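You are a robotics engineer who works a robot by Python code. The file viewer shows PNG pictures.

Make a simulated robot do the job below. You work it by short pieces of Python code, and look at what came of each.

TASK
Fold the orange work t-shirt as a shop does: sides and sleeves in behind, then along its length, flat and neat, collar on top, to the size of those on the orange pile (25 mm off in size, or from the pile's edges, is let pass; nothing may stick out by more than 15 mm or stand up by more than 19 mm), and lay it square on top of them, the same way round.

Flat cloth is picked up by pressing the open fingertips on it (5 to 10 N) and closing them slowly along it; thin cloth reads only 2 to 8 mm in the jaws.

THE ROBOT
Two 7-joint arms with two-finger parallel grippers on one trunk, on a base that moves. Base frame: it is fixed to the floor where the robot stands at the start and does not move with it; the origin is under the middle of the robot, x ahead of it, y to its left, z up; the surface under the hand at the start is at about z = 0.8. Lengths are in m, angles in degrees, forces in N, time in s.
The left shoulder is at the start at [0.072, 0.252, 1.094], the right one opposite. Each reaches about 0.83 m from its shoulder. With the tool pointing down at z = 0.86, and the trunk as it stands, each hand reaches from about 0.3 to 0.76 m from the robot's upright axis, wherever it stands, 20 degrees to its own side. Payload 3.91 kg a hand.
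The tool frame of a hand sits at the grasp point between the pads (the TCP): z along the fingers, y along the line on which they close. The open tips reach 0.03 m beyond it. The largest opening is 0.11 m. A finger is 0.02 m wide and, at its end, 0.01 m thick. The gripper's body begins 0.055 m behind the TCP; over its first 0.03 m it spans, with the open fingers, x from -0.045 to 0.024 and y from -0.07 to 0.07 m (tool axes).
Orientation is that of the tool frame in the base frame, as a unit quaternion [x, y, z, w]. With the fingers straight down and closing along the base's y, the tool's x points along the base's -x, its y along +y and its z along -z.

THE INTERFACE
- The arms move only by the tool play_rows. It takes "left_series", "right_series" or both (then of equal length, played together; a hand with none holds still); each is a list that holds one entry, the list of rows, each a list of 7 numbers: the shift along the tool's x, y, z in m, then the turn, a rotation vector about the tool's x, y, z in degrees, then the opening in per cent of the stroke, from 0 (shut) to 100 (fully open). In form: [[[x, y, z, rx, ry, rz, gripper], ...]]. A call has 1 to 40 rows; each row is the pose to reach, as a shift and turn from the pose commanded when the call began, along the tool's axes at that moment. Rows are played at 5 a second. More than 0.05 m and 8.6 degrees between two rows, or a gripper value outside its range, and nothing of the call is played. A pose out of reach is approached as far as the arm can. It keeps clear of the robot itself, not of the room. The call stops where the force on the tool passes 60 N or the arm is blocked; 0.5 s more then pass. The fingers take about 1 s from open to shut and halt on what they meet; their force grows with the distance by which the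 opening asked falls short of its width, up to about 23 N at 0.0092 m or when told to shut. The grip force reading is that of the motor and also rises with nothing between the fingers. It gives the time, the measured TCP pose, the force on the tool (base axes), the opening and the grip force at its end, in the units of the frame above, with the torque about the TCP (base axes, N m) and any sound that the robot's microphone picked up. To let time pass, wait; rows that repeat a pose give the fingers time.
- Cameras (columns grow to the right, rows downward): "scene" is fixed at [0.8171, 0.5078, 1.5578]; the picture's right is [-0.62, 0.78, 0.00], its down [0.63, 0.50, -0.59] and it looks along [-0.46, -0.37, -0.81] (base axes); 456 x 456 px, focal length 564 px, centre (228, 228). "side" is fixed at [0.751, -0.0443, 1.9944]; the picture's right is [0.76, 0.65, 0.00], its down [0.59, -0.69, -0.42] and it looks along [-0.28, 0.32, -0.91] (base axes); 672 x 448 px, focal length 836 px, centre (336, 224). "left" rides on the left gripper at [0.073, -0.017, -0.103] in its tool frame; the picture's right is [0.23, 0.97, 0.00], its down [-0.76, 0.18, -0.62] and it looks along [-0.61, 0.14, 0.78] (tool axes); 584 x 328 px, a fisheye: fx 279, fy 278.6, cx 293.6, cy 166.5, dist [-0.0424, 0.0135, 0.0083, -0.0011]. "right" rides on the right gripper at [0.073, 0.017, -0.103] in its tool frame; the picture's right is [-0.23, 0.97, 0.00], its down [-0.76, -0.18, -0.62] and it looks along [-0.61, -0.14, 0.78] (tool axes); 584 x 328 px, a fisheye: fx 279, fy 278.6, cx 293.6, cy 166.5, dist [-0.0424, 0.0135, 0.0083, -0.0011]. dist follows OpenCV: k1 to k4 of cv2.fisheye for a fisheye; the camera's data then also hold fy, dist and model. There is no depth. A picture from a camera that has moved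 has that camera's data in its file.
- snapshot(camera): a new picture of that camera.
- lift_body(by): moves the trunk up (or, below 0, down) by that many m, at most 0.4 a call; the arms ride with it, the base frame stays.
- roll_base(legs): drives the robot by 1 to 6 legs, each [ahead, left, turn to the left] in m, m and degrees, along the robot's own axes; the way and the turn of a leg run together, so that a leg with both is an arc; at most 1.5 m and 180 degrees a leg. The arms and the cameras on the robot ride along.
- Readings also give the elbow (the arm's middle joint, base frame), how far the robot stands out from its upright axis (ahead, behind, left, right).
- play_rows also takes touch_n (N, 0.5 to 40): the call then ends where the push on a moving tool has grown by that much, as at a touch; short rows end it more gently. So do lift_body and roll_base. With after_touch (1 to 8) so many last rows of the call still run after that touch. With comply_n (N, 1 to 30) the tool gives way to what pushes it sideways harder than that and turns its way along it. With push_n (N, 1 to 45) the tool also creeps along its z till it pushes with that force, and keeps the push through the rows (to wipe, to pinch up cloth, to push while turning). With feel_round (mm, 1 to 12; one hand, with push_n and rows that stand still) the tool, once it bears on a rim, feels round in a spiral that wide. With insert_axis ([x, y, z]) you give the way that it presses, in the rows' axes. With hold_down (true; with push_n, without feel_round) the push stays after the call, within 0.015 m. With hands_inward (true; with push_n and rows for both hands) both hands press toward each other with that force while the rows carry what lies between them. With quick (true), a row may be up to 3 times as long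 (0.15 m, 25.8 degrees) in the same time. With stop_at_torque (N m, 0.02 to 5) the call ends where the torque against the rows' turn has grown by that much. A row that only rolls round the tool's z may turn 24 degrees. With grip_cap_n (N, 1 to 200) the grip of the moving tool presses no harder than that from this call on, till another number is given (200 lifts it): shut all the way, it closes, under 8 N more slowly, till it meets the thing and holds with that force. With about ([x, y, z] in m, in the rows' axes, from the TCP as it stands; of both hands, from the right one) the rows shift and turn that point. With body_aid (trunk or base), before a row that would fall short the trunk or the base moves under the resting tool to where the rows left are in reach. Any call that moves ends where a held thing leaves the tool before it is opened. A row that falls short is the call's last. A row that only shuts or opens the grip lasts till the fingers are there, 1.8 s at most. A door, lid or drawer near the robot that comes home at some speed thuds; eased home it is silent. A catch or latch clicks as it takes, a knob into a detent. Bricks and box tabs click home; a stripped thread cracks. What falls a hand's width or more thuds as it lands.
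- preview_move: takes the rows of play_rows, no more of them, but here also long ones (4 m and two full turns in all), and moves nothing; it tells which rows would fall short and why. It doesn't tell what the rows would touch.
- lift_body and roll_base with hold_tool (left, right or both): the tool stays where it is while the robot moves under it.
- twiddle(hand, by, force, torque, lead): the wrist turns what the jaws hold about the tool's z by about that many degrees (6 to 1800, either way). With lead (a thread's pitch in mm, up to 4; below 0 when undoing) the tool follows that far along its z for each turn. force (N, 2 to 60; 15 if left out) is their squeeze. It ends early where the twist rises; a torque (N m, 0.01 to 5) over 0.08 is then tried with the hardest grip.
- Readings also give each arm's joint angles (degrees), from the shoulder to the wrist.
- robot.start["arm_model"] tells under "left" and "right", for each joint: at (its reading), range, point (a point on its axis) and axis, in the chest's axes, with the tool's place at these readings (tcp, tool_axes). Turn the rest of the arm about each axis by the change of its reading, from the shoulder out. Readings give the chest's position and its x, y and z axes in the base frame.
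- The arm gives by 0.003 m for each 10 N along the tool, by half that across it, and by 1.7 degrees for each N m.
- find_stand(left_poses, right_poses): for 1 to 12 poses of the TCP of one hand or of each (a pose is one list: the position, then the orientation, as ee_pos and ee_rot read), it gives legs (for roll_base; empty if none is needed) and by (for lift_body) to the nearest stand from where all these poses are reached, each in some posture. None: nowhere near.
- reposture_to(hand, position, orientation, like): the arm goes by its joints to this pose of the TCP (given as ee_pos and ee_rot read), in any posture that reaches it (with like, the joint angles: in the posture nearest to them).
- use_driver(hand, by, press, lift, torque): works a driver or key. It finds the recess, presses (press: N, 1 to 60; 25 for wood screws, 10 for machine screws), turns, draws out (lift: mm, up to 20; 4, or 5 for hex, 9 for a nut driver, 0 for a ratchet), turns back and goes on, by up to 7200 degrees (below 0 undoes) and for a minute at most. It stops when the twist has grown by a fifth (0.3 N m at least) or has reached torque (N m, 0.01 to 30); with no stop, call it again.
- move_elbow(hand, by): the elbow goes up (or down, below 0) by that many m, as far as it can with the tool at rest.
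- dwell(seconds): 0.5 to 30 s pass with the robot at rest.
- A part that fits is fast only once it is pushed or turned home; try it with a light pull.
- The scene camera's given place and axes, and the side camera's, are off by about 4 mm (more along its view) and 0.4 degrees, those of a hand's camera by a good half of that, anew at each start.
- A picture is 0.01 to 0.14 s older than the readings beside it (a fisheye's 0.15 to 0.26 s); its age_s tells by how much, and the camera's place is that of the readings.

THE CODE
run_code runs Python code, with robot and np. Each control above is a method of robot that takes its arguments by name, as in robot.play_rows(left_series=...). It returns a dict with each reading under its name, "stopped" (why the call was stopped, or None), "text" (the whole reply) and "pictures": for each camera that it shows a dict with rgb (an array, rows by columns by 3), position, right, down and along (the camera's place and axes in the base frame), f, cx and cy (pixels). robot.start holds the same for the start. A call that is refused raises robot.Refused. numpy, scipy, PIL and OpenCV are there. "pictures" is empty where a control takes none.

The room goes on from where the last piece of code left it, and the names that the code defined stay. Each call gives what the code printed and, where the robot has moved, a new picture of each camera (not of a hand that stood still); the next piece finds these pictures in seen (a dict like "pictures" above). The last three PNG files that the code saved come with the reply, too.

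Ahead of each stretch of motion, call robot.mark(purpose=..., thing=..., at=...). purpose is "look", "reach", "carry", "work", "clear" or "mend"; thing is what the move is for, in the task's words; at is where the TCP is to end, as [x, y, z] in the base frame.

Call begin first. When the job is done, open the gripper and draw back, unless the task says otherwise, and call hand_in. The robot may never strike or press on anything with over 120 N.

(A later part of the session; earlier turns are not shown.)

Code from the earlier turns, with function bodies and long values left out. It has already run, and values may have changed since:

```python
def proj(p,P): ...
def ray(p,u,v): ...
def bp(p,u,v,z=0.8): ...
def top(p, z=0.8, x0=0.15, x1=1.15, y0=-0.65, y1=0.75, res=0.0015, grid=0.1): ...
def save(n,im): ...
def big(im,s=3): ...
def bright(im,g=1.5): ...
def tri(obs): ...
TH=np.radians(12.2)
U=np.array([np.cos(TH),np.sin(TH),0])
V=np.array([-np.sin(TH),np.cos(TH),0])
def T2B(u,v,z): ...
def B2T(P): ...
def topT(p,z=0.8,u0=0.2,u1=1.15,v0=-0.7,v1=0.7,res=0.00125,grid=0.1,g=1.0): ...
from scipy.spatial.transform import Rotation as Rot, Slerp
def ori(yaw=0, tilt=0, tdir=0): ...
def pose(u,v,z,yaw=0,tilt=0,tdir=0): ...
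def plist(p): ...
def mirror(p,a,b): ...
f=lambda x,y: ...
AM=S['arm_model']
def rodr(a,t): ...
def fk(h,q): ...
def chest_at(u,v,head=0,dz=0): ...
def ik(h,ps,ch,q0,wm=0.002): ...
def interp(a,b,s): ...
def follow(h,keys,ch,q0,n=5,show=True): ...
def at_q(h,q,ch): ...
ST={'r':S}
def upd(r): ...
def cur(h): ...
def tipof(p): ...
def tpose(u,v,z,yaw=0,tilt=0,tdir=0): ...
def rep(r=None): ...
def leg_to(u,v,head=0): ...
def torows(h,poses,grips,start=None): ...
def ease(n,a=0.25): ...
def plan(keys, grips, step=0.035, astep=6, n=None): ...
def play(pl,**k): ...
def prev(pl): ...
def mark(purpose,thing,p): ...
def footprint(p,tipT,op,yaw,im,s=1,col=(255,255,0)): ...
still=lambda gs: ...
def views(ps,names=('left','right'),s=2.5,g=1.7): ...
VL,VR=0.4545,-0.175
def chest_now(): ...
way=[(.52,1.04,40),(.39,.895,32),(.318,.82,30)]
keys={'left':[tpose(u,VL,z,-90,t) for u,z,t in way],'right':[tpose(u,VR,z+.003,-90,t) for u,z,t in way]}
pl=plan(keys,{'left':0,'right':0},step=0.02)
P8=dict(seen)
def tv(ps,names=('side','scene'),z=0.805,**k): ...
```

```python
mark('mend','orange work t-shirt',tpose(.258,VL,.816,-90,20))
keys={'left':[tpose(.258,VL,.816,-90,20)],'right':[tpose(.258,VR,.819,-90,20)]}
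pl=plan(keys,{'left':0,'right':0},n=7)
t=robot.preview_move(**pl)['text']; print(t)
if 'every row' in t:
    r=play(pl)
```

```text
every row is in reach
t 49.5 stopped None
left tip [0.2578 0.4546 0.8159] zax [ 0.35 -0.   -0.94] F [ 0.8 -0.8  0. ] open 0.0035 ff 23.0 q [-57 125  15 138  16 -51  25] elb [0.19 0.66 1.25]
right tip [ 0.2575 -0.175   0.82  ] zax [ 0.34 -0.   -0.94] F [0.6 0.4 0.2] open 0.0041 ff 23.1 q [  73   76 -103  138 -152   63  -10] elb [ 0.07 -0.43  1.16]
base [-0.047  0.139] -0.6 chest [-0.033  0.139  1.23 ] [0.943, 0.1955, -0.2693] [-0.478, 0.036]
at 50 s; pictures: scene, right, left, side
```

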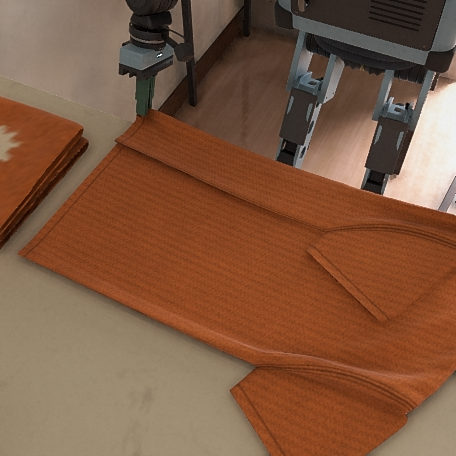

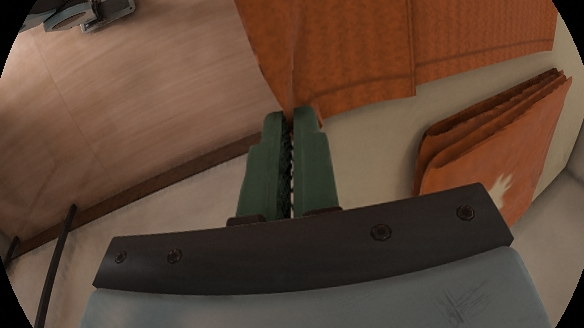

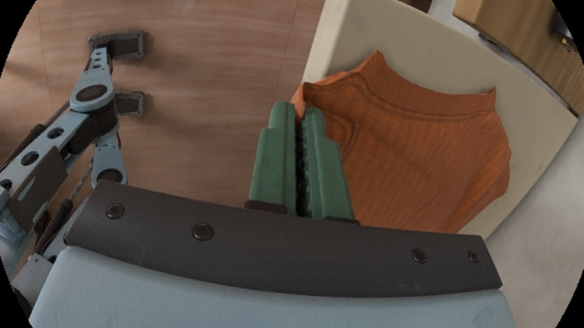

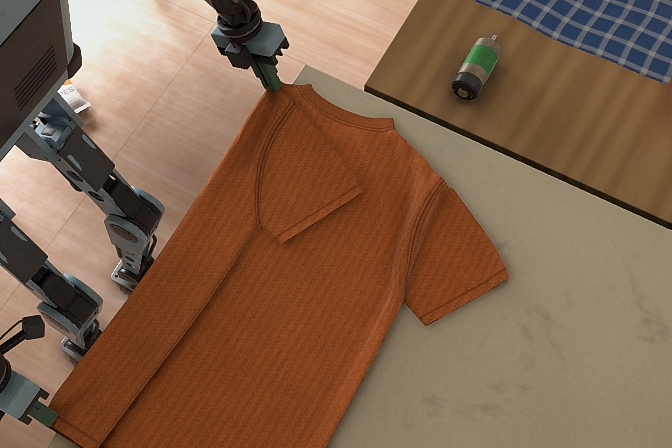

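```python
P9=dict(seen)
tv(P9,u0=0.2,u1=0.88)
save('a.png',bright(big(P9['scene']['rgb'][230:456,0:456],3),1.5))
```

```text
at 50 s; pictures: t_side.png, t_scene.png, a.png
```

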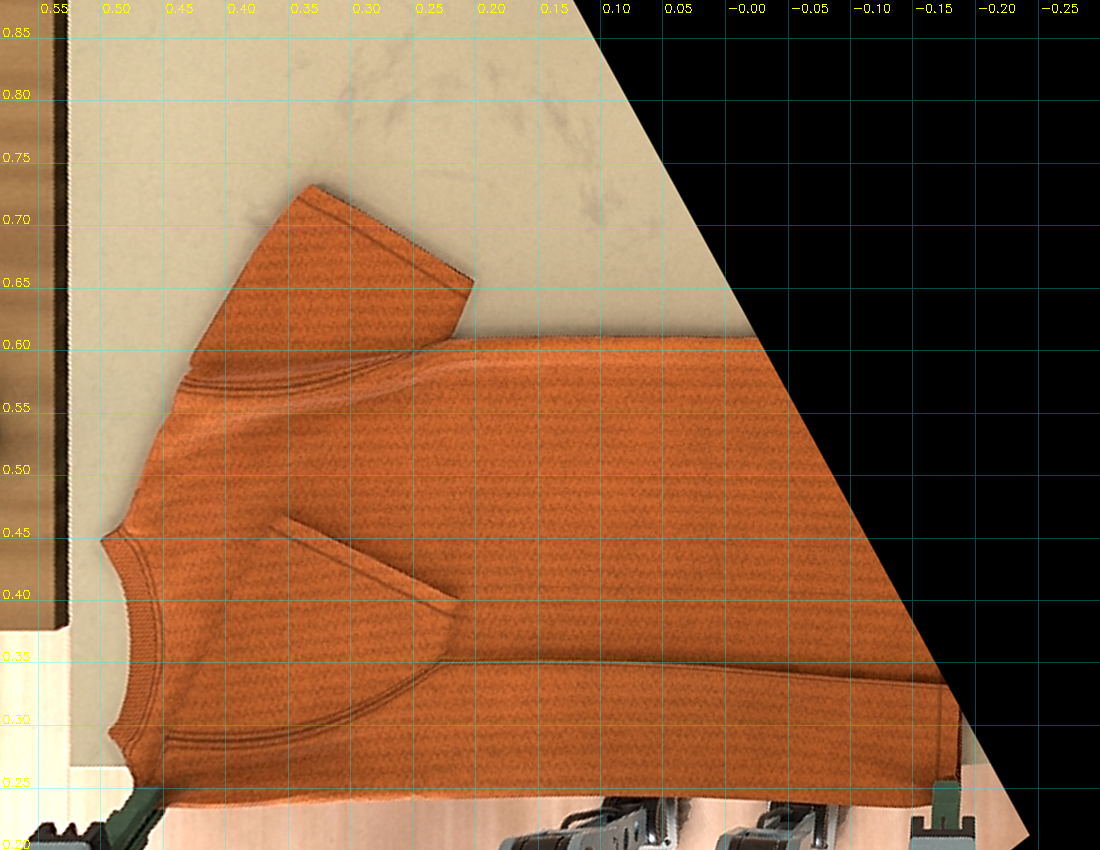

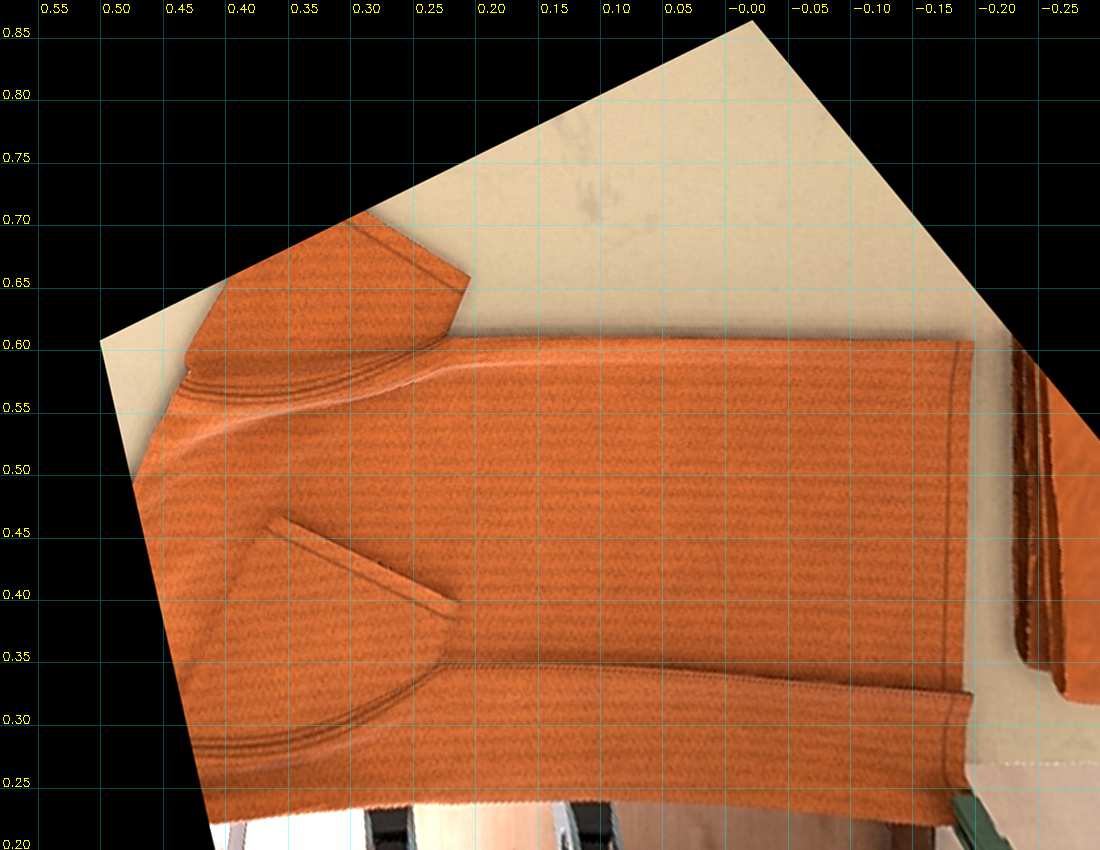

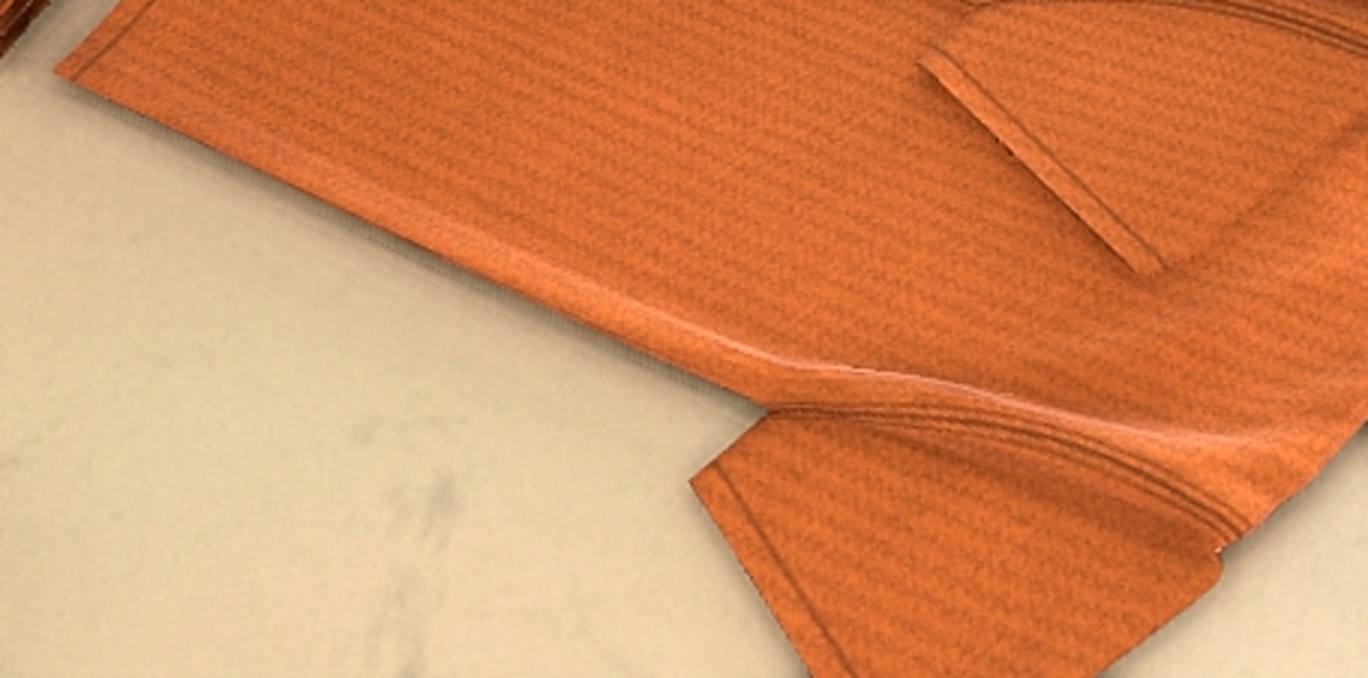

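```python
mark('clear','orange work t-shirt',tpose(.25,VL,.87,-90,20))
pl=plan({'left':[tpose(.256,VL,.819,-90,20)],'right':[tpose(.256,VR,.822,-90,20)]},{'left':[0,36],'right':[0,36]},n=3)
for h in ['left','right']:
    for i,g in enumerate([14,28,38]): pl[h+'_series'][0][i][6]=g
r=play(pl)
mark('reach','orange work t-shirt',tpose(.685,.303,.803,-90))
pl=plan({'left':[tpose(.262,VL,.875,-90,17),tpose(.40,.38,.90,-90,8),tpose(.55,.303,.865,-90,0)],'right':[tpose(.262,VR,.878,-90,17),tpose(.36,VR,.90,-90,8),tpose(.455,-.172,.865,-90,0)]},{'left':[38,42,42,42],'right':[38,38,38,38]},step=0.03)
t=robot.preview_move(**pl)['text']; print(t)
if 'every row' in t:
    r=play(pl)
    r=upd(robot.roll_base(legs=[[0.13,0,0]])); rep(r)
```

```text
t 50.7 stopped None
left tip [0.2564 0.454  0.8189] zax [ 0.35 -0.   -0.94] F [ 0.9 -0.6 -0.3] open 0.0418 ff 0.0 q [-57 124  14 139  16 -51  25] elb [0.19 0.66 1.26]
right tip [ 0.257  -0.1757  0.8213] zax [ 0.34 -0.   -0.94] F [0.3 0.1 0.2] open 0.0415 ff 0.1 q [  73   76 -103  138 -152   63  -11] elb [ 0.07 -0.43  1.16]
base [-0.047  0.139] -0.6 chest [-0.032  0.139  1.23 ] [0.943, 0.1955, -0.2695] [-0.478, 0.036]
left hand would fall short: row 12, 13, 14, 15, 16 (row 12: joint 1, 2 at its end (1 is at the shoulder); short by 0.005 m and 0.0 degrees; another posture of the arm reaches the last pose; with body_aid the robot looks for a place from which the rows are in reach)
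at 51 s; pictures: scene, right, left, side
```

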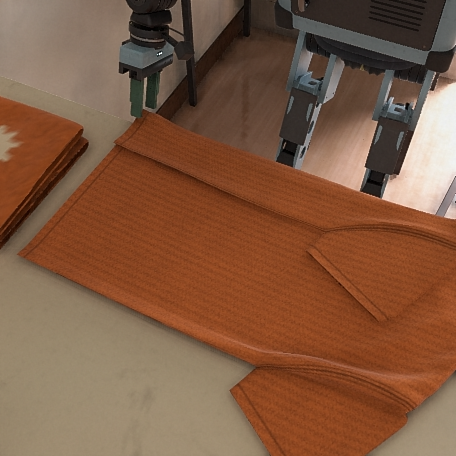

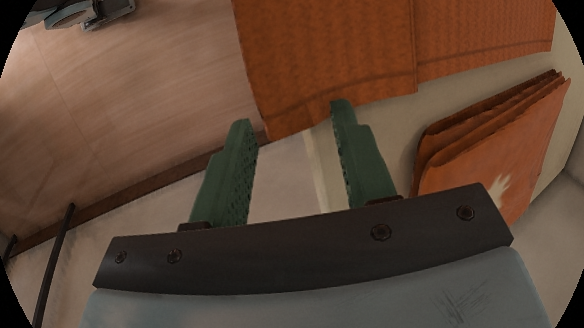

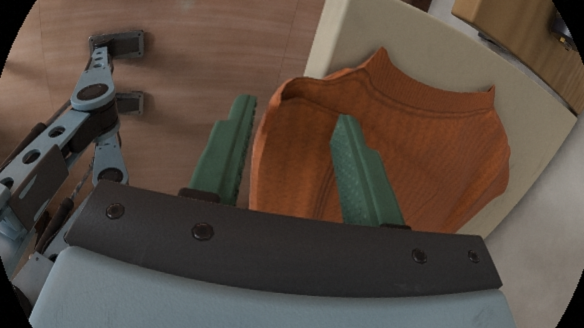

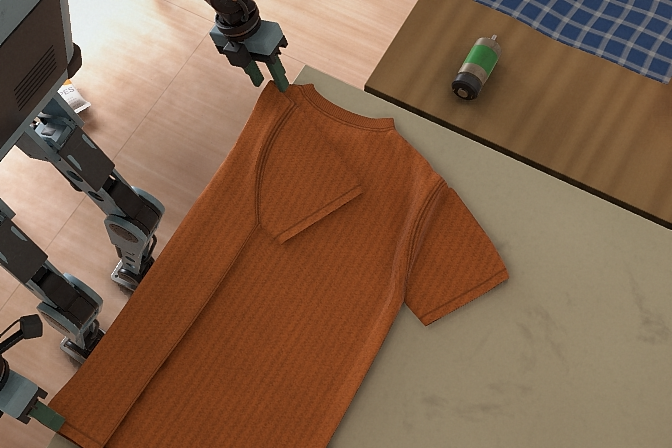

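```python
P10=dict(seen)
class Arm:
    def __init__(s,h):
        s.h=h; m=AM[h]; s.rg=np.array(m['range'])
        R=np.eye(3);t=np.zeros(3);s.ax=[];s.pt=[]
        for i in range(7):
            a=np.array(m['axis'][i]);a=a/np.linalg.norm(a);p=np.array(m['point'][i])
            s.ax.append(R@a);s.pt.append(R@p+t)
            Ri=rodr(a,np.radians(-m['at'][i])); t=R@(p-Ri@p)+t; R=R@Ri
        s.ax=np.round(np.array(s.ax));s.R0=np.round(R@np.array(m['tool_axes']).T); s.tcp=R@np.array(m['tcp'])+t
        s.S=s.pt[1];s.E=s.pt[3];s.W=s.pt[5]; s.L=np.linalg.norm(s.tcp-s.W)
        s.q4=np.radians(np.linspace(0,170,681)); s.w=np.array([s.E+rodr(s.ax[3],a)@(s.W-s.E)-s.S for a in s.q4]); s.d=np.linalg.norm(s.w,axis=1)
        s.i0=int(np.argmax(s.d))
    def sols(s,ps,ch,n=72):
        cp,ca=ch; p=ca.T@(ps[0]-cp); Rt=ca.T@ps[1].as_matrix(); w=p-s.L*Rt[:,2]-s.S; d=np.linalg.norm(w)
        if d>s.d.max() or d<s.d.min(): return np.zeros((0,7)),np.zeros((0,3))
        q4=np.interp(-d,-s.d[s.i0:],s.q4[s.i0:]); R4=rodr(s.ax[3],q4); w0=s.E+R4@(s.W-s.E)-s.S
        c=np.cross(w0,w); A=Rot.from_rotvec(c/np.linalg.norm(c)*np.arctan2(np.linalg.norm(c),w0@w))
        Rs=Rot.from_rotvec(np.outer(np.linspace(0,2*np.pi,n,endpoint=False),w/d))*A
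        Rw=(Rs*Rot.from_matrix(R4)).inv()*Rot.from_matrix(Rt@s.R0.T)
        import warnings
        with warnings.catch_warnings():
            warnings.simplefilter('ignore')
            a=Rs.as_davenport(s.ax[:3],'intrinsic',degrees=True); b=Rw.as_davenport(s.ax[4:],'intrinsic',degrees=True)
        wr=lambda x:(x+180)%360-180
        a2=np.c_[wr(a[:,0]+180),wr(180-a[:,1]),wr(a[:,2]+180)]; b2=np.c_[wr(b[:,0]+180),-b[:,1],wr(b[:,2]+180)]
        el=(Rs.apply(s.E-s.S)+s.S)@ca.T+cp; el=np.c_[el@U,el@V,el[:,2]]
        Q=np.vstack([np.c_[x,np.full(n,np.degrees(q4)),y] for x in (a,a2) for y in (b,b2)])
        return Q,np.vstack([el]*4)
    def margin(s,Q): return np.minimum(Q-s.rg[:,0],s.rg[:,1]-Q).min(1)
ARM={h:Arm(h) for h in AM}
for h,a in ARM.items():
    print(a.ax.tolist(),a.S,a.E,a.W,a.L,a.d.max(),np.interp(144,np.degrees(a.q4),a.d))
    Q,E=a.sols(cur(h),chest_now(),360); i=np.argmin(np.abs(Q-ST['r'][h+'_joint angles']).sum(1)); print(np.round(Q[i]),ST['r'][h+'_joint angles'],E[i])
print(ST['r']['text'])
```

```text
[[0.0, -1.0, 0.0], [1.0, 0.0, 0.0], [0.0, -0.0, 1.0], [0.0, -1.0, -0.0], [-0.0, -0.0, 1.0], [0.0, -1.0, -0.0], [-0.0, -0.0, 1.0]] [0.02  0.252 0.   ] [ 0.04999056  0.25200868 -0.33274966] [ 0.01987102  0.25202707 -0.63994461] 0.18995907049497837 0.6427664249777476 0.2560815857998955
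[-57. 125.  14. 139.  16. -51.  25.] [-56.7, 124.5, 14.4, 138.7, 16.0, -51.4, 24.6] [0.18580786 0.65930973 1.2560803 ]
[[0.0, -1.0, 0.0], [-1.0, 0.0, -0.0], [-0.0, -0.0, -1.0], [-0.0, -1.0, 0.0], [0.0, -0.0, -1.0], [-0.0, -1.0, 0.0], [0.0, -0.0, -1.0]] [ 0.02  -0.252  0.   ] [ 0.05002843 -0.252082   -0.33277049] [ 0.01999753 -0.25211932 -0.63992884] 0.18996680539739913 0.6427455152060713 0.2560301628308369
[  75.   76. -105.  138. -153.   63.  -10.] [73.0, 76.4, -103.2, 138.3, -152.3, 62.8, -10.9] [ 0.0697973  -0.42983976  1.16230418]
t: 50.7
left_ee_pos: [0.1445, 0.4958, 0.8471]
left_ee_rot: [0.617, 0.767, 0.136, 0.111]
left_force: [1.0, -0.4, -0.3]
left_torque: [0.06, 0.11, 0.02]
left_opening: 0.0418
left_finger_force: 0.0
left_joint angles: [-56.7, 124.5, 14.4, 138.7, 16.0, -51.4, 24.6]
left_elbow: [0.042, 0.684, 1.256]
right_ee_pos: [0.2782, -0.1196, 0.8495]
right_ee_rot: [0.615, 0.769, 0.135, 0.111]
right_force: [0.3, 0.2, 0.2]
right_torque: [-0.03, 0.04, -0.01]
right_opening: 0.0415
right_finger_force: 0.1
right_joint angles: [73.0, 76.4, -103.2, 138.3, -152.3, 62.8, -10.9]
right_elbow: [0.1571, -0.406, 1.1611]
left joints allow a turn about the tool's z of: [220.0, -160.0]
right joints allow a turn about the tool's z of: [190.0, -170.0]
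trunk travel left (down, up): [-0.478, 0.036]
robot x, y, heading: [-0.0756, 0.1258, 11.6]
stands out: [0.33, 0.28, 0.6, 0.64]
chest position: [-0.0612, 0.1294, 1.2297]
chest axes: [[0.943, 0.1955, -0.2695], [-0.203, 0.9792, 0.0], [0.2639, 0.0547, 0.963]]
at 51 s; pictures: none, as the robot has not moved
```

```python
def chest(u,v,head=0,up=1.0):
    pitch=np.radians(30.2+(15.6-30.2)*up); dx=0.052+(0.014-0.052)*up; z=1.104+0.126*up
    Rz=Rot.from_rotvec([0,0,TH+np.radians(head)]).as_matrix()
    return T2B(u,v,z)+Rz@np.array([dx,0,0]),Rz@Rot.from_rotvec([0,pitch,0]).as_matrix()
def fams(h,items,show=None,wall=True):
    a=ARM[h]; res=[[] for _ in range(4)]
    for ps,ch in items:
        Q,E=a.sols(ps,ch,72)
        for f in range(4):
            if len(Q)==0: res[f].append((-99,None,None)); continue
            q=Q[f*72:(f+1)*72]; e=E[f*72:(f+1)*72]; m=a.margin(q)
            ec=(np.array([T2B(*x) for x in e])-ch[0])@ch[1]
            ok=(e[:,2]>0.95)&((np.abs(ec[:,1])>0.235)|(ec[:,0]>0.24))
            if wall: ok&=e[:,1]>-0.53
            m=np.where(ok,m,-90); i=np.argmax(m); res[f].append((m[i],q[i],e[i]))
    for f in ([0,1] if show is None else show):
        print(' ',h,'fam',f,'margins',[int(x[0]) for x in res[f]])
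    return res
def dump(res,f):
    for m,q,e in res[f]: print('   ',int(m),None if q is None else np.round(q).astype(int),None if e is None else np.round(e,2))
ch=chest(0.085,0.139)
print('step2')
for yaw in (-90,90):
    print('yaw',yaw)
    L=[tpose(.685,.303,.80,yaw),tpose(.775,.303,.83,yaw,20),tpose(.6,.303,.96,yaw,20),tpose(.42,.303,.83,yaw,25)]
    Rr=[tpose(.59,-.172,.80,yaw),tpose(.675,-.172,.82,yaw,5),tpose(.6,-.172,.87,yaw,15),tpose(.52,-.172,.82,yaw,25)]
    res=fams('left',[(p,ch) for p in L]); dump(res,0);dump(res,1)
    res=fams('right',[(p,ch) for p in Rr]); dump(res,0);dump(res,1)
```

```text
step2
yaw -90
  left fam 0 margins [37, 35, 19, 8]
  left fam 1 margins [37, 35, 34, 8]
    37 [  86   15  -90   48 -101   74  125] [0.43 0.45 1.11]
    35 [  88   12  -90   43 -112   58  127] [0.43 0.43 1.12]
    19 [  78   36  -65  109 -127   95  153] [0.38 0.57 1.1 ]
    8 [  87   42 -116  135 -153   81 -163] [0.37 0.59 1.13]
    37 [ 86  15 -90  48  79 -74 -55] [0.43 0.45 1.11]
    35 [ 88  12 -90  43  68 -58 -53] [0.43 0.43 1.12]
    34 [102  39 -96 109  66 -77 -16] [0.39 0.58 1.21]
    8 [ 28  37 -53 135  11 -98 -28] [0.2  0.57 0.96]
  right fam 0 margins [46, 47, 42, 21]
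  right fam 1 margins [42, 47, 36, 24]
    46 [  89   46 -101   84 -100   66  -49] [ 0.36 -0.33  1.15]
    47 [ 89  37 -94  65 -99  67 -59] [ 0.39 -0.29  1.14]
    42 [  97   55 -103  102 -112   62  -36] [ 0.33 -0.37  1.19]
    21 [  84   65 -105  119 -143   57  -15] [ 0.27 -0.4   1.16]
    42 [ 84  46 -94  84  77 -70 130] [ 0.35 -0.33  1.13]
    47 [ 89  37 -94  65  81 -67 121] [ 0.39 -0.29  1.14]
    36 [ 71  54 -69 102  59 -76 136] [ 0.3  -0.37  1.11]
    24 [ 40  60 -51 119  35 -70 144] [ 0.21 -0.39  1.06]
yaw 90
  left fam 0 margins [37, 35, 34, 8]
  left fam 1 margins [37, 35, 19, 8]
    37 [  86   15  -90   48 -101   74  -55] [0.43 0.45 1.11]
    35 [  88   12  -90   43 -112   58  -53] [0.43 0.43 1.12]
    34 [ 102   39  -96  109 -114   77  -16] [0.39 0.58 1.21]
    8 [  75   45 -104  135 -155   86    9] [0.34 0.61 1.09]
    37 [ 86  15 -90  48  79 -74 125] [0.43 0.45 1.11]
    35 [ 88  12 -90  43  68 -58 127] [0.43 0.43 1.12]
    19 [ 78  36 -65 109  53 -95 153] [0.38 0.57 1.1 ]
    8 [ 28  37 -53 135  11 -98 152] [0.2  0.57 0.96]
  right fam 0 margins [42, 47, 36, 19]
  right fam 1 margins [46, 47, 42, 24]
    42 [  84   46  -94   84 -103   70  130] [ 0.35 -0.33  1.13]
    47 [ 89  37 -94  65 -99  67 121] [ 0.39 -0.29  1.14]
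    36 [  71   54  -69  102 -121   76  136] [ 0.3  -0.37  1.11]
    19 [  55   64  -70  119 -144   65  152] [ 0.24 -0.4   1.1 ]
    46 [  89   46 -101   84   80  -66  -49] [ 0.36 -0.33  1.15]
    47 [ 89  37 -94  65  81 -67 -59] [ 0.39 -0.29  1.14]
    42 [  97   55 -103  102   68  -62  -36] [ 0.33 -0.37  1.19]
    24 [  93   63 -115  119   37  -54  -11] [ 0.29 -0.4   1.17]
at 51 s; pictures: none, as the robot has not moved
```

```python
def s3(u,yaw,te=0): return [tpose(u,.44,.80,yaw),tpose(u,.38,.97,yaw),tpose(u,.145,1.08,yaw),tpose(u,-.05,.96,yaw,te,90),tpose(u,-.13,.83,yaw,te,90)]
for b in [(0.085,0.139,0,1),(0.0,0.139,0,1),(0.0,0.2,0,1),(0.0,0.2,-20,1),(-0.03,0.2,-20,0.5)]:
    ch=chest(*b); print('base',b)
    for h,u,f in [('left',.565,1),('right',.335,0),('left',.335,1),('right',.565,0)]:
        for yaw in (0,180):
            print('  u',u,'yaw',yaw,end=''); fams(h,[(p,ch) for p in s3(u,yaw)],show=[f])
```

```text
base (0.085, 0.139, 0, 1)
  u 0.565 yaw 0  left fam 1 margins [46, 36, 33, -5, -99]
  u 0.565 yaw 180  left fam 1 margins [38, 36, 33, -5, -99]
  u 0.335 yaw 0  right fam 0 margins [-90, -6, 18, -5, 4]
  u 0.335 yaw 180  right fam 0 margins [-90, -6, 18, -5, 4]
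  u 0.335 yaw 0  left fam 1 margins [9, -7, 16, 2, -11]
  u 0.335 yaw 180  left fam 1 margins [9, -7, 16, 2, -11]
  u 0.565 yaw 0  right fam 0 margins [-99, -99, 31, 36, 42]
  u 0.565 yaw 180  right fam 0 margins [-99, -99, 31, 36, 43]
base (0.0, 0.139, 0, 1)
  u 0.565 yaw 0  left fam 1 margins [47, 37, 25, -99, -99]
  u 0.565 yaw 180  left fam 1 margins [23, 33, 25, -99, -99]
  u 0.335 yaw 0  right fam 0 margins [-99, -5, 31, 11, 18]
  u 0.335 yaw 180  right fam 0 margins [-99, -5, 31, 11, 18]
  u 0.335 yaw 0  left fam 1 margins [22, 9, 29, 4, -15]
  u 0.335 yaw 180  left fam 1 margins [22, 9, 29, 4, -15]
  u 0.565 yaw 0  right fam 0 margins [-99, -99, 23, 38, 28]
  u 0.565 yaw 180  right fam 0 margins [-99, -99, 23, 38, 43]
base (0.0, 0.2, 0, 1)
  u 0.565 yaw 0  left fam 1 margins [46, 37, 13, -99, -99]
  u 0.565 yaw 180  left fam 1 margins [30, 37, 13, -99, -99]
  u 0.335 yaw 0  right fam 0 margins [-8, 6, 23, 9, 20]
  u 0.335 yaw 180  right fam 0 margins [-8, 6, 23, 9, 20]
  u 0.335 yaw 0  left fam 1 margins [22, 11, 28, -7, -99]
  u 0.335 yaw 180  left fam 1 margins [22, 11, 28, -7, -99]
  u 0.565 yaw 0  right fam 0 margins [-99, -99, 31, 33, 21]
  u 0.565 yaw 180  right fam 0 margins [-99, -99, 31, 38, 45]
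base (0.0, 0.2, -20, 1)
  u 0.565 yaw 0  left fam 1 margins [49, 34, 33, -99, -99]
  u 0.565 yaw 180  left fam 1 margins [43, 34, 33, -99, -99]
  u 0.335 yaw 0  right fam 0 margins [-99, -14, 26, 28, 38]
  u 0.335 yaw 180  right fam 0 margins [-99, -14, 26, 28, 38]
  u 0.335 yaw 0  left fam 1 margins [8, -6, 21, 16, -3]
  u 0.335 yaw 180  left fam 1 margins [8, -6, 21, 16, -3]
  u 0.565 yaw 0  right fam 0 margins [-99, -99, -99, 12, -99]
  u 0.565 yaw 180  right fam 0 margins [-99, -99, -99, 22, -99]
base (-0.03, 0.2, -20, 0.5)
  u 0.565 yaw 0  left fam 1 margins [44, 30, 27, -99, -99]
  u 0.565 yaw 180  left fam 1 margins [41, 30, 27, -99, -99]
  u 0.335 yaw 0  right fam 0 margins [-99, -18, 25, 30, 35]
  u 0.335 yaw 180  right fam 0 margins [-99, -18, 25, 30, 35]
  u 0.335 yaw 0  left fam 1 margins [2, -3, 26, 18, 0]
  u 0.335 yaw 180  left fam 1 margins [2, -3, 26, 18, 0]
  u 0.565 yaw 0  right fam 0 margins [-99, -99, -99, 8, -99]
  u 0.565 yaw 180  right fam 0 margins [-99, -99, -99, 17, -99]
at 51 s; pictures: none, as the robot has not moved
```

```python
mark('reach','orange work t-shirt',tpose(.685,.303,.803,-90))
pl=plan({'left':[tpose(.26,VL,.86,-90,18),tpose(.33,.44,.92,-90,12)],'right':[tpose(.262,VR,.868,-90,17),tpose(.46,-.172,.875,-90,0)]},{'left':[38,42,42],'right':[38,38,38]},step=0.03)
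t=robot.preview_move(**pl)['text']; print(t)
if 'every row' in t:
    r=play(pl)
    p=tpose(.555,.303,.89,-90)
    r=upd(robot.reposture_to(hand='left',position=[float(x) for x in p[0]],orientation=[float(x) for x in p[1].as_quat()],like=[92,18,-92,62,78,-76,-50])); rep(r)
    r=upd(robot.roll_base(legs=[[0.13,0,0]])); rep(r)
```

```text
every row is in reach
t 53.7 stopped None
left tip [0.3299 0.4397 0.9198] zax [ 0.2  -0.   -0.98] F [ 0.6 -0.3 -0.3] open 0.0449 ff 0.0 q [-32 134  17 133  69 -40  -7] elb [0.19 0.62 1.36]
right tip [ 0.4593 -0.1722  0.8747] zax [ 0.    0.01 -1.  ] F [0.1 0.1 0.3] open 0.0415 ff 0.1 q [ 94  49 -94  90 -98  76 -48] elb [ 0.22 -0.35  1.17]
base [-0.047  0.139] -0.6 chest [-0.032  0.139  1.229] [0.9421, 0.1953, -0.2726] [-0.478, 0.036]
t 59.2 stopped None
left tip [0.5549 0.3031 0.8896] zax [-0. -0. -1.] F [ 0.6  0.3 -0.3] open 0.0449 ff 0.0 q [ 95  20 -91  60  84 -81 -50] elb [0.31 0.48 1.16]
right tip [ 0.4592 -0.1722  0.8744] zax [ 0.  0. -1.] F [-0.1  0.2  0.1] open 0.0415 ff 0.1 q [ 93  49 -94  90 -98  76 -49] elb [ 0.22 -0.35  1.17]
base [-0.047  0.139] -0.6 chest [-0.033  0.14   1.23 ] [0.9432, 0.1955, -0.2688] [-0.478, 0.036]
t 61.1 stopped None
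left tip [0.6805 0.303  0.8901] zax [-0.  0. -1.] F [ 0.  -0.3 -0.1] open 0.0449 ff 0.1 q [ 95  20 -91  60  84 -81 -50] elb [0.43 0.48 1.16]
right tip [ 0.5859 -0.173   0.8748] zax [-0.    0.01 -1.  ] F [-0.2  0.2  0.2] open 0.0415 ff 0.0 q [ 93  49 -94  90 -98  76 -49] elb [ 0.34 -0.35  1.17]
base [0.081 0.141] -0.4 chest [0.093 0.139 1.23 ] [0.9431, 0.1969, -0.2681] [-0.478, 0.036]
at 61 s; pictures: scene, right, left, side
```

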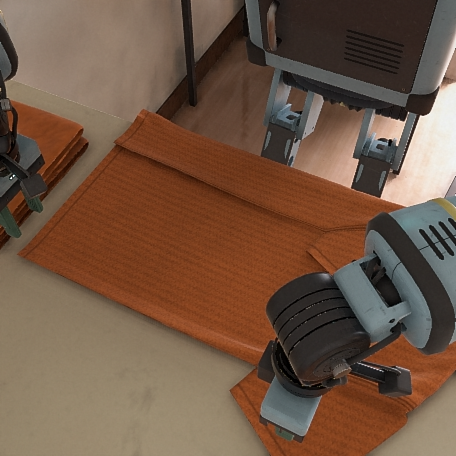

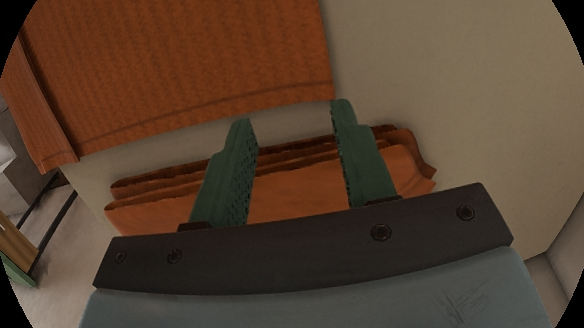

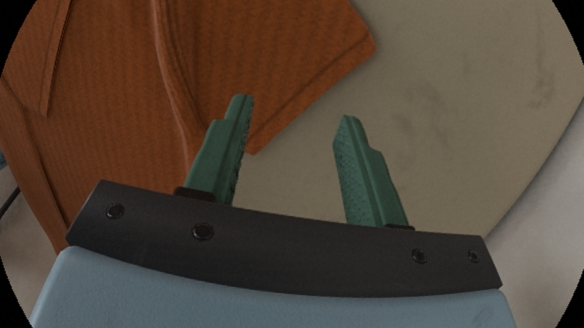

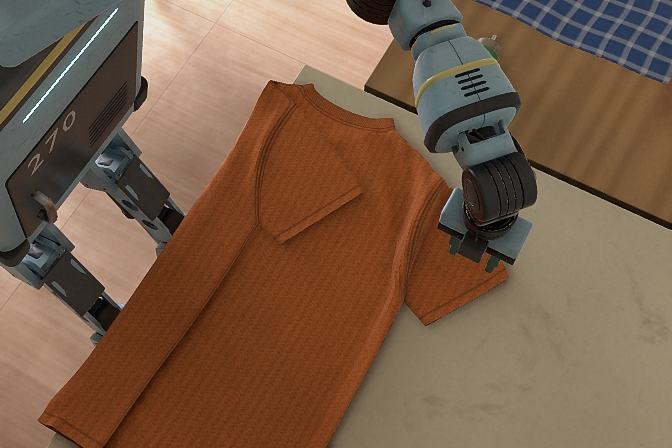

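```python
P11=dict(seen)
print('corner',B2T(bp(P11['right'],333,99,0.807)), B2T(tri([(P11['right'],333,99),(P11['scene'],18.5,254)])[0]))
print('sleeve tip',B2T(bp(P11['left'],375,48,0.805)),B2T(tri([(P11['left'],375,48),(P11['side'],509,280)])[0]),'low',B2T(bp(P11['left'],253,155,0.804)))
a=bright(big(P11['left']['rgb'],2.5),1.6); footprint(P11['left'],(.685,.305,.803),.045,-90,a,2.5); save('a.png',a)
b=bright(big(P11['right']['rgb'],2.5),1.8); footprint(P11['right'],(.588,-.172,.804),.0415,-90,b,2.5); save('b.png',b)
save('c.png',topT(P11['right'],z=0.832,u0=0.28,u1=0.76,v0=-0.6,v1=-0.1,res=0.0006,grid=0.05,g=1.7))
```

```text
corner [ 0.61247481 -0.19559964  0.807     ] [ 0.61153097 -0.19017145  0.81556166]
sleeve tip [0.7383607  0.34028318 0.805     ] [0.73907132 0.33616577 0.79122402] low [0.66045937 0.21052604 0.804     ]
at 61 s; pictures: a.png, b.png, c.png
```

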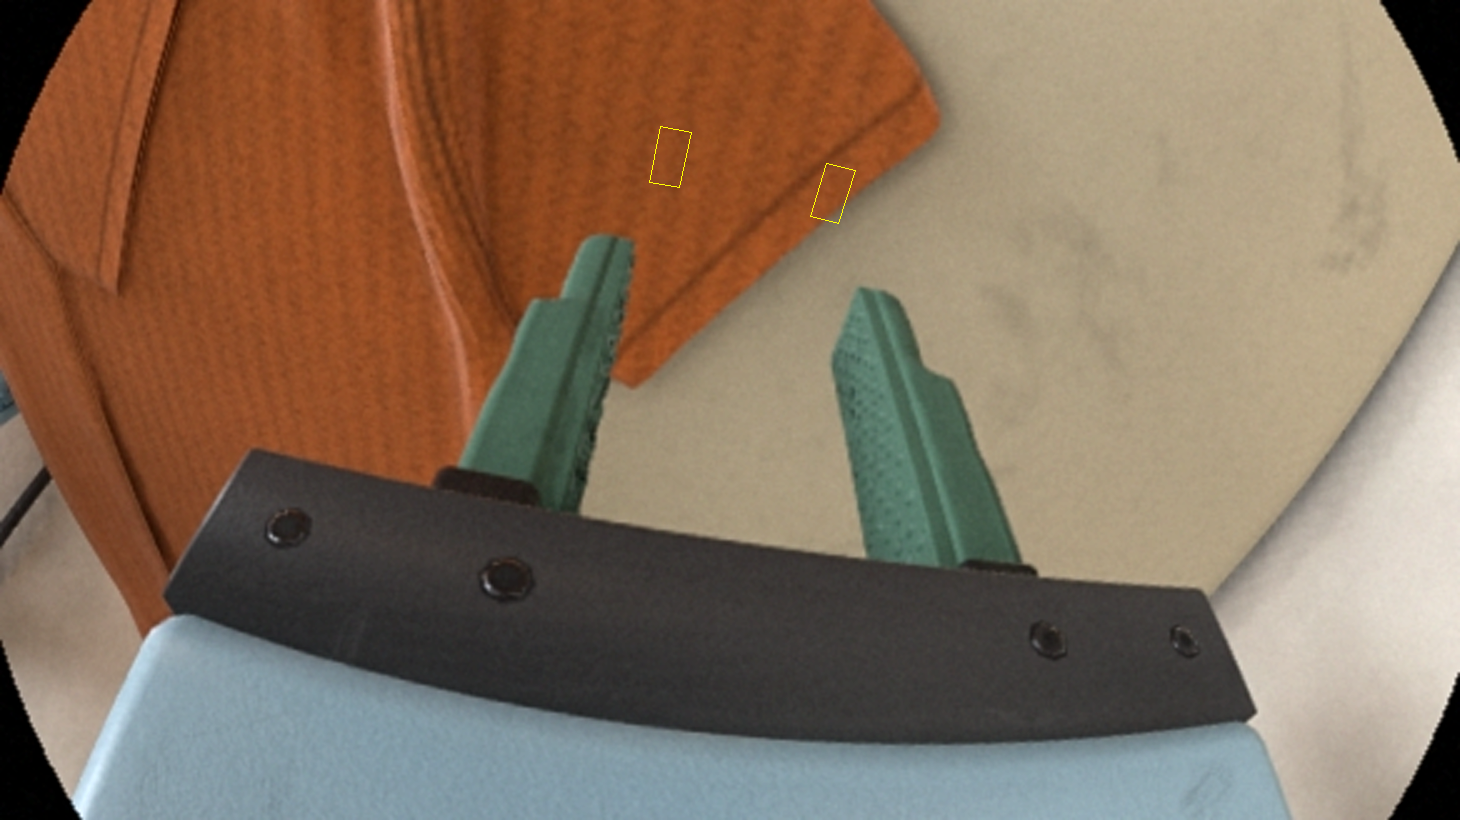

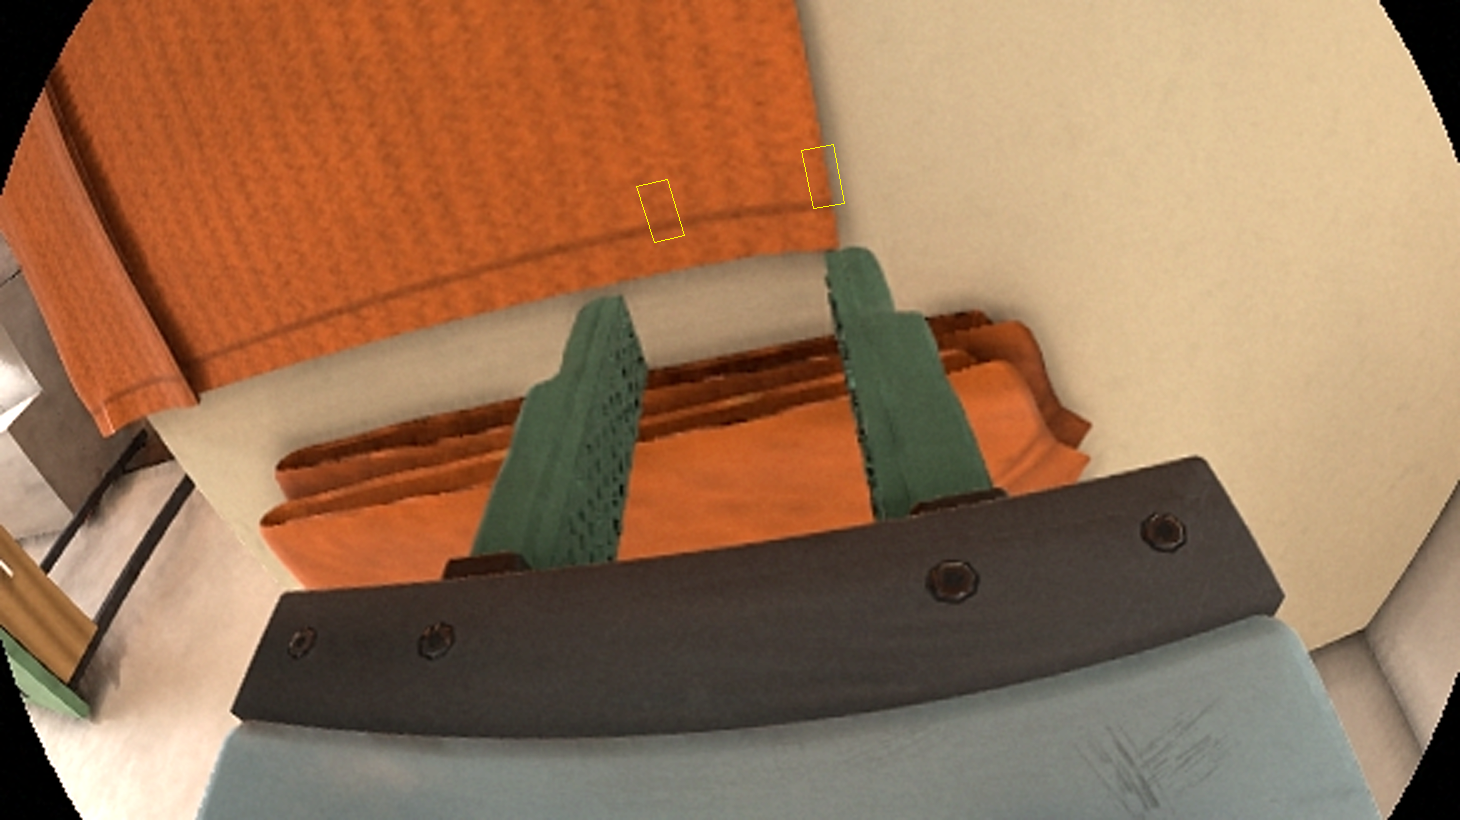

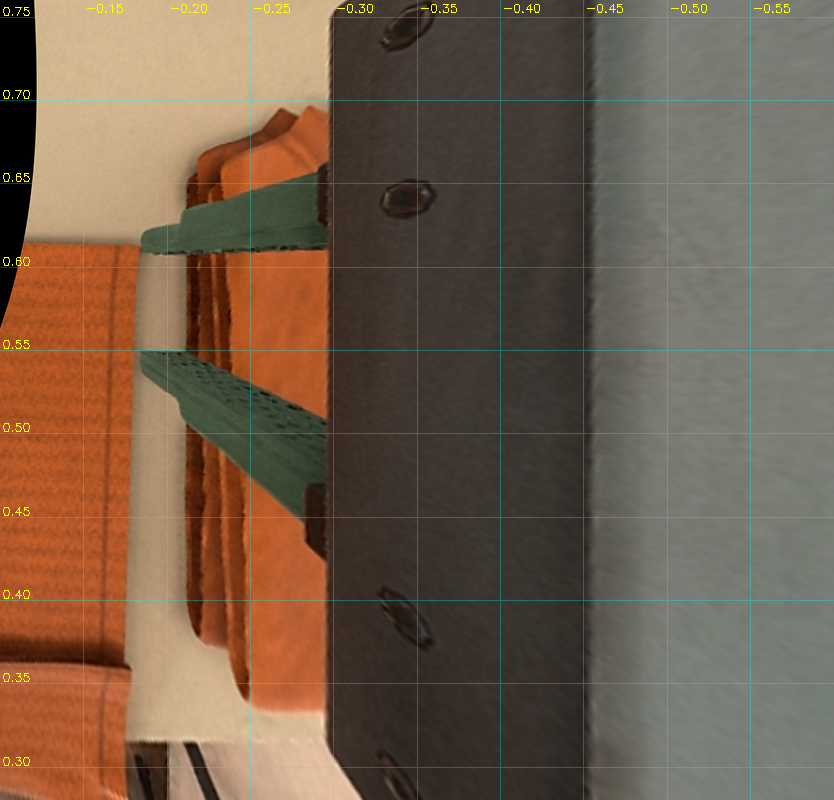

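```python
pl=plan({'left':[tpose(.684,.308,.811,-90)],'right':[tpose(.580,-.171,.813,-90)]},{'left':[42,42],'right':[38,42]},n=6)
r=play(pl)
r=play({'left_series':still([42]*6),'right_series':still([42]*6)},push_n=7)
if min(r['left_force'][2],r['right_force'][2])>5:
    gs=[36,30,24,18,12,0]
    r=play({'left_series':still(gs),'right_series':still(gs)},push_n=7)
```

```text
t 62.7 stopped None
left tip [0.6847 0.3078 0.8109] zax [-0.01  0.   -1.  ] F [ 0.4 -0.4 -0.1] open 0.0449 ff 0.1 q [ 87  16 -91  48  81 -74 -55] elb [0.43 0.45 1.12]
right tip [ 0.5812 -0.171   0.8129] zax [-0. -0. -1.] F [-0.   0.4  0.5] open 0.0444 ff 0.1 q [  87   47  -96   86 -102   70  -49] elb [ 0.35 -0.34  1.14]
base [0.081 0.141] -0.4 chest [0.094 0.138 1.23 ] [0.9429, 0.1969, -0.2686] [-0.478, 0.036]
t 64.3 stopped None
left tip [0.6845 0.308  0.7997] zax [-0.  0. -1.] F [0.6 1.3 9.5] open 0.0449 ff 0.0 q [ 86  14 -91  46  80 -73 -57] elb [0.43 0.44 1.12]
right tip [ 0.5812 -0.1711  0.8049] zax [ 0. -0. -1.] F [-0.4 -0.9  9.9] open 0.0447 ff 0.3 q [  86   46  -96   84 -102   69  -49] elb [ 0.35 -0.33  1.14]
base [0.081 0.141] -0.4 chest [0.092 0.139 1.23 ] [0.9434, 0.1969, -0.2669] [-0.478, 0.036]
t 71.8 stopped None
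left tip [0.6847 0.3074 0.8002] zax [ 0.  0. -1.] F [ 0.2 -0.6  5.6] open 0.0035 ff 22.4 q [ 86  15 -91  46  80 -73 -57] elb [0.43 0.44 1.12]
right tip [ 0.581  -0.1705  0.805 ] zax [ 0. -0. -1.] F [-1.8  1.   8.8] open 0.0049 ff 5.8 q [  86   46  -96   84 -102   69  -49] elb [ 0.35 -0.33  1.14]
base [0.081 0.141] -0.4 chest [0.092 0.139 1.23 ] [0.9432, 0.1968, -0.2677] [-0.478, 0.036]
at 72 s; pictures: scene, right, left, side
```

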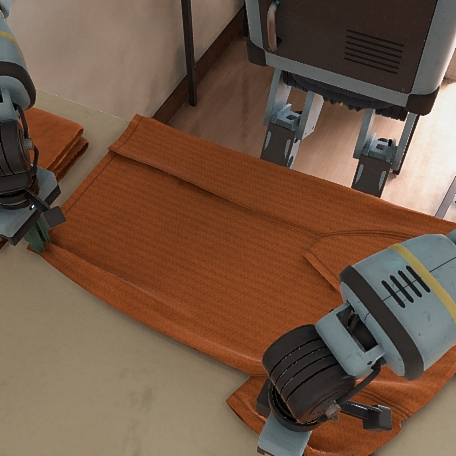

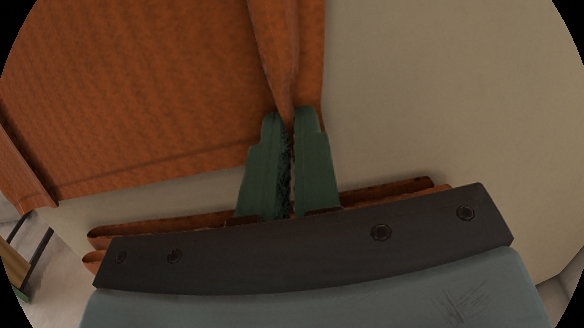

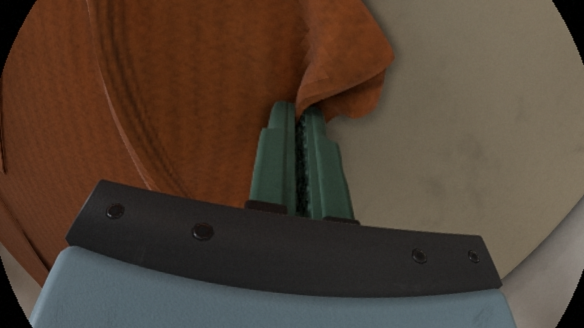

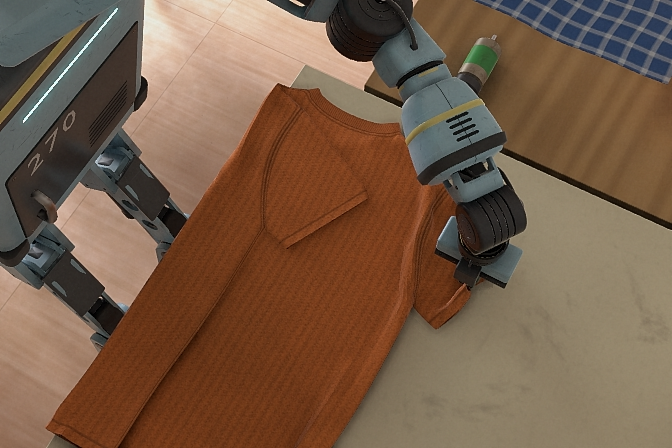

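```python
P12=dict(seen)
VL,VR=0.308,-0.171
mark('work','orange work t-shirt',tpose(.76,VL,.83,-90,15))
pl=plan({'left':[tpose(.69,VL,.815,-90,2),tpose(.757,VL,.828,-90,15)],'right':[tpose(.586,VR,.818,-90,0),tpose(.648,VR,.826,-90,0)]},{'left':0,'right':0},n=10)
t=robot.preview_move(**pl)['text']; print(t)
if 'every row' in t: r=play(pl)
```

```text
every row is in reach
t 74.3 stopped None
left tip [0.7561 0.3094 0.8249] zax [ 0.25 -0.01 -0.97] F [-0.1 -0.7 -0.4] open 0.0032 ff 22.9 q [ 88  13 -89  42  72 -62 -57] elb [0.43 0.43 1.12]
right tip [ 0.6479 -0.1714  0.8217] zax [ 0.  0. -1.] F [0.  0.5 0. ] open 0.0046 ff 5.3 q [ 88  37 -93  66 -97  72 -60] elb [ 0.38 -0.29  1.14]
base [0.081 0.141] -0.4 chest [0.093 0.138 1.23 ] [0.9429, 0.1968, -0.2687] [-0.478, 0.036]
at 74 s; pictures: scene, right, left, side
```

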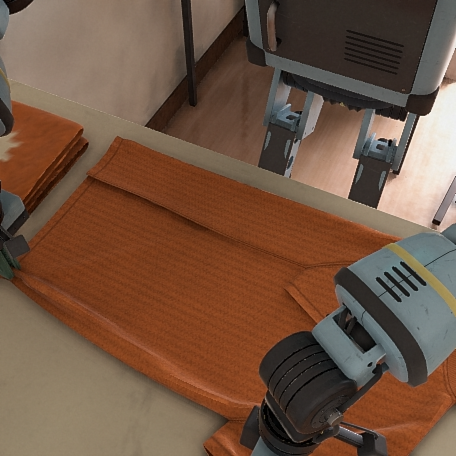

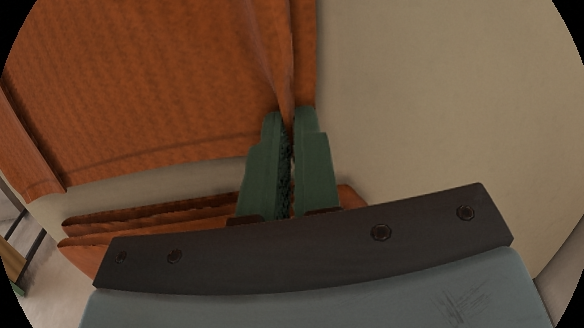

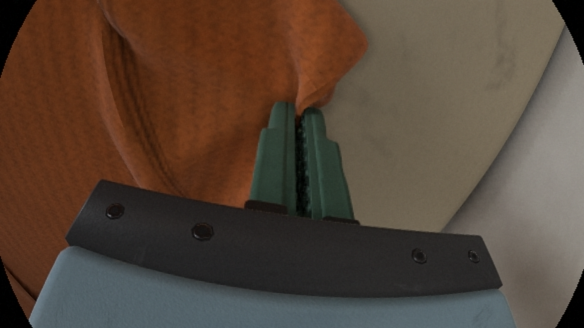

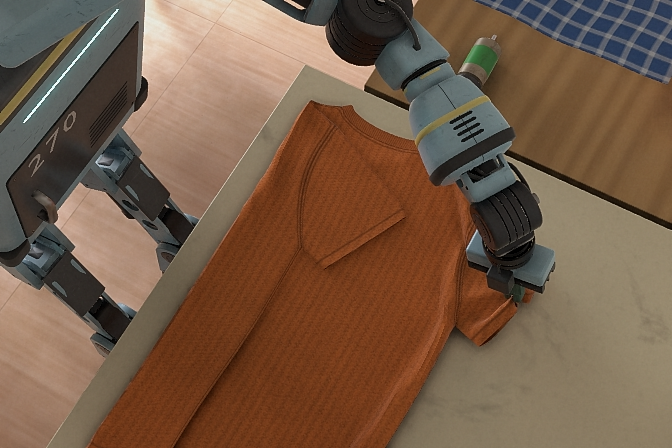

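```python
P13=dict(seen)
tv(P13,u0=0.24,u1=0.88,z=0.807)
print(r['text'])
```

```text
t: 74.3
left_ee_pos: [0.6661, 0.4607, 0.8539]
left_ee_rot: [0.622, 0.773, 0.098, 0.083]
left_force: [0.0, -0.7, -0.4]
left_torque: [0.03, 0.1, 0.0]
left_opening: 0.0032
left_finger_force: 22.9
left_joint angles: [87.6, 13.0, -89.2, 41.7, 72.5, -62.0, -56.7]
left_elbow: [0.329, 0.5151, 1.1231]
right_ee_pos: [0.6695, -0.0307, 0.8517]
right_ee_rot: [0.627, 0.779, 0.001, -0.001]
right_force: [-0.1, 0.5, 0.0]
right_torque: [-0.04, -0.01, 0.01]
right_opening: 0.0046
right_finger_force: 5.3
right_joint angles: [88.4, 37.0, -92.9, 66.0, -97.4, 72.3, -60.0]
right_elbow: [0.4342, -0.2051, 1.1391]
left joints allow a turn about the tool's z of: [110.0, -230.0]
right joints allow a turn about the tool's z of: [230.0, -110.0]
trunk travel left (down, up): [-0.478, 0.036]
robot x, y, heading: [0.0498, 0.1549, 11.8]
stands out: [0.71, 0.28, 0.36, 0.5]
chest position: [0.0621, 0.1551, 1.2298]
chest axes: [[0.9429, 0.1968, -0.2687], [-0.2044, 0.9789, 0.0], [0.263, 0.0549, 0.9632]]
at 74 s; pictures: t_side.png, t_scene.png
```

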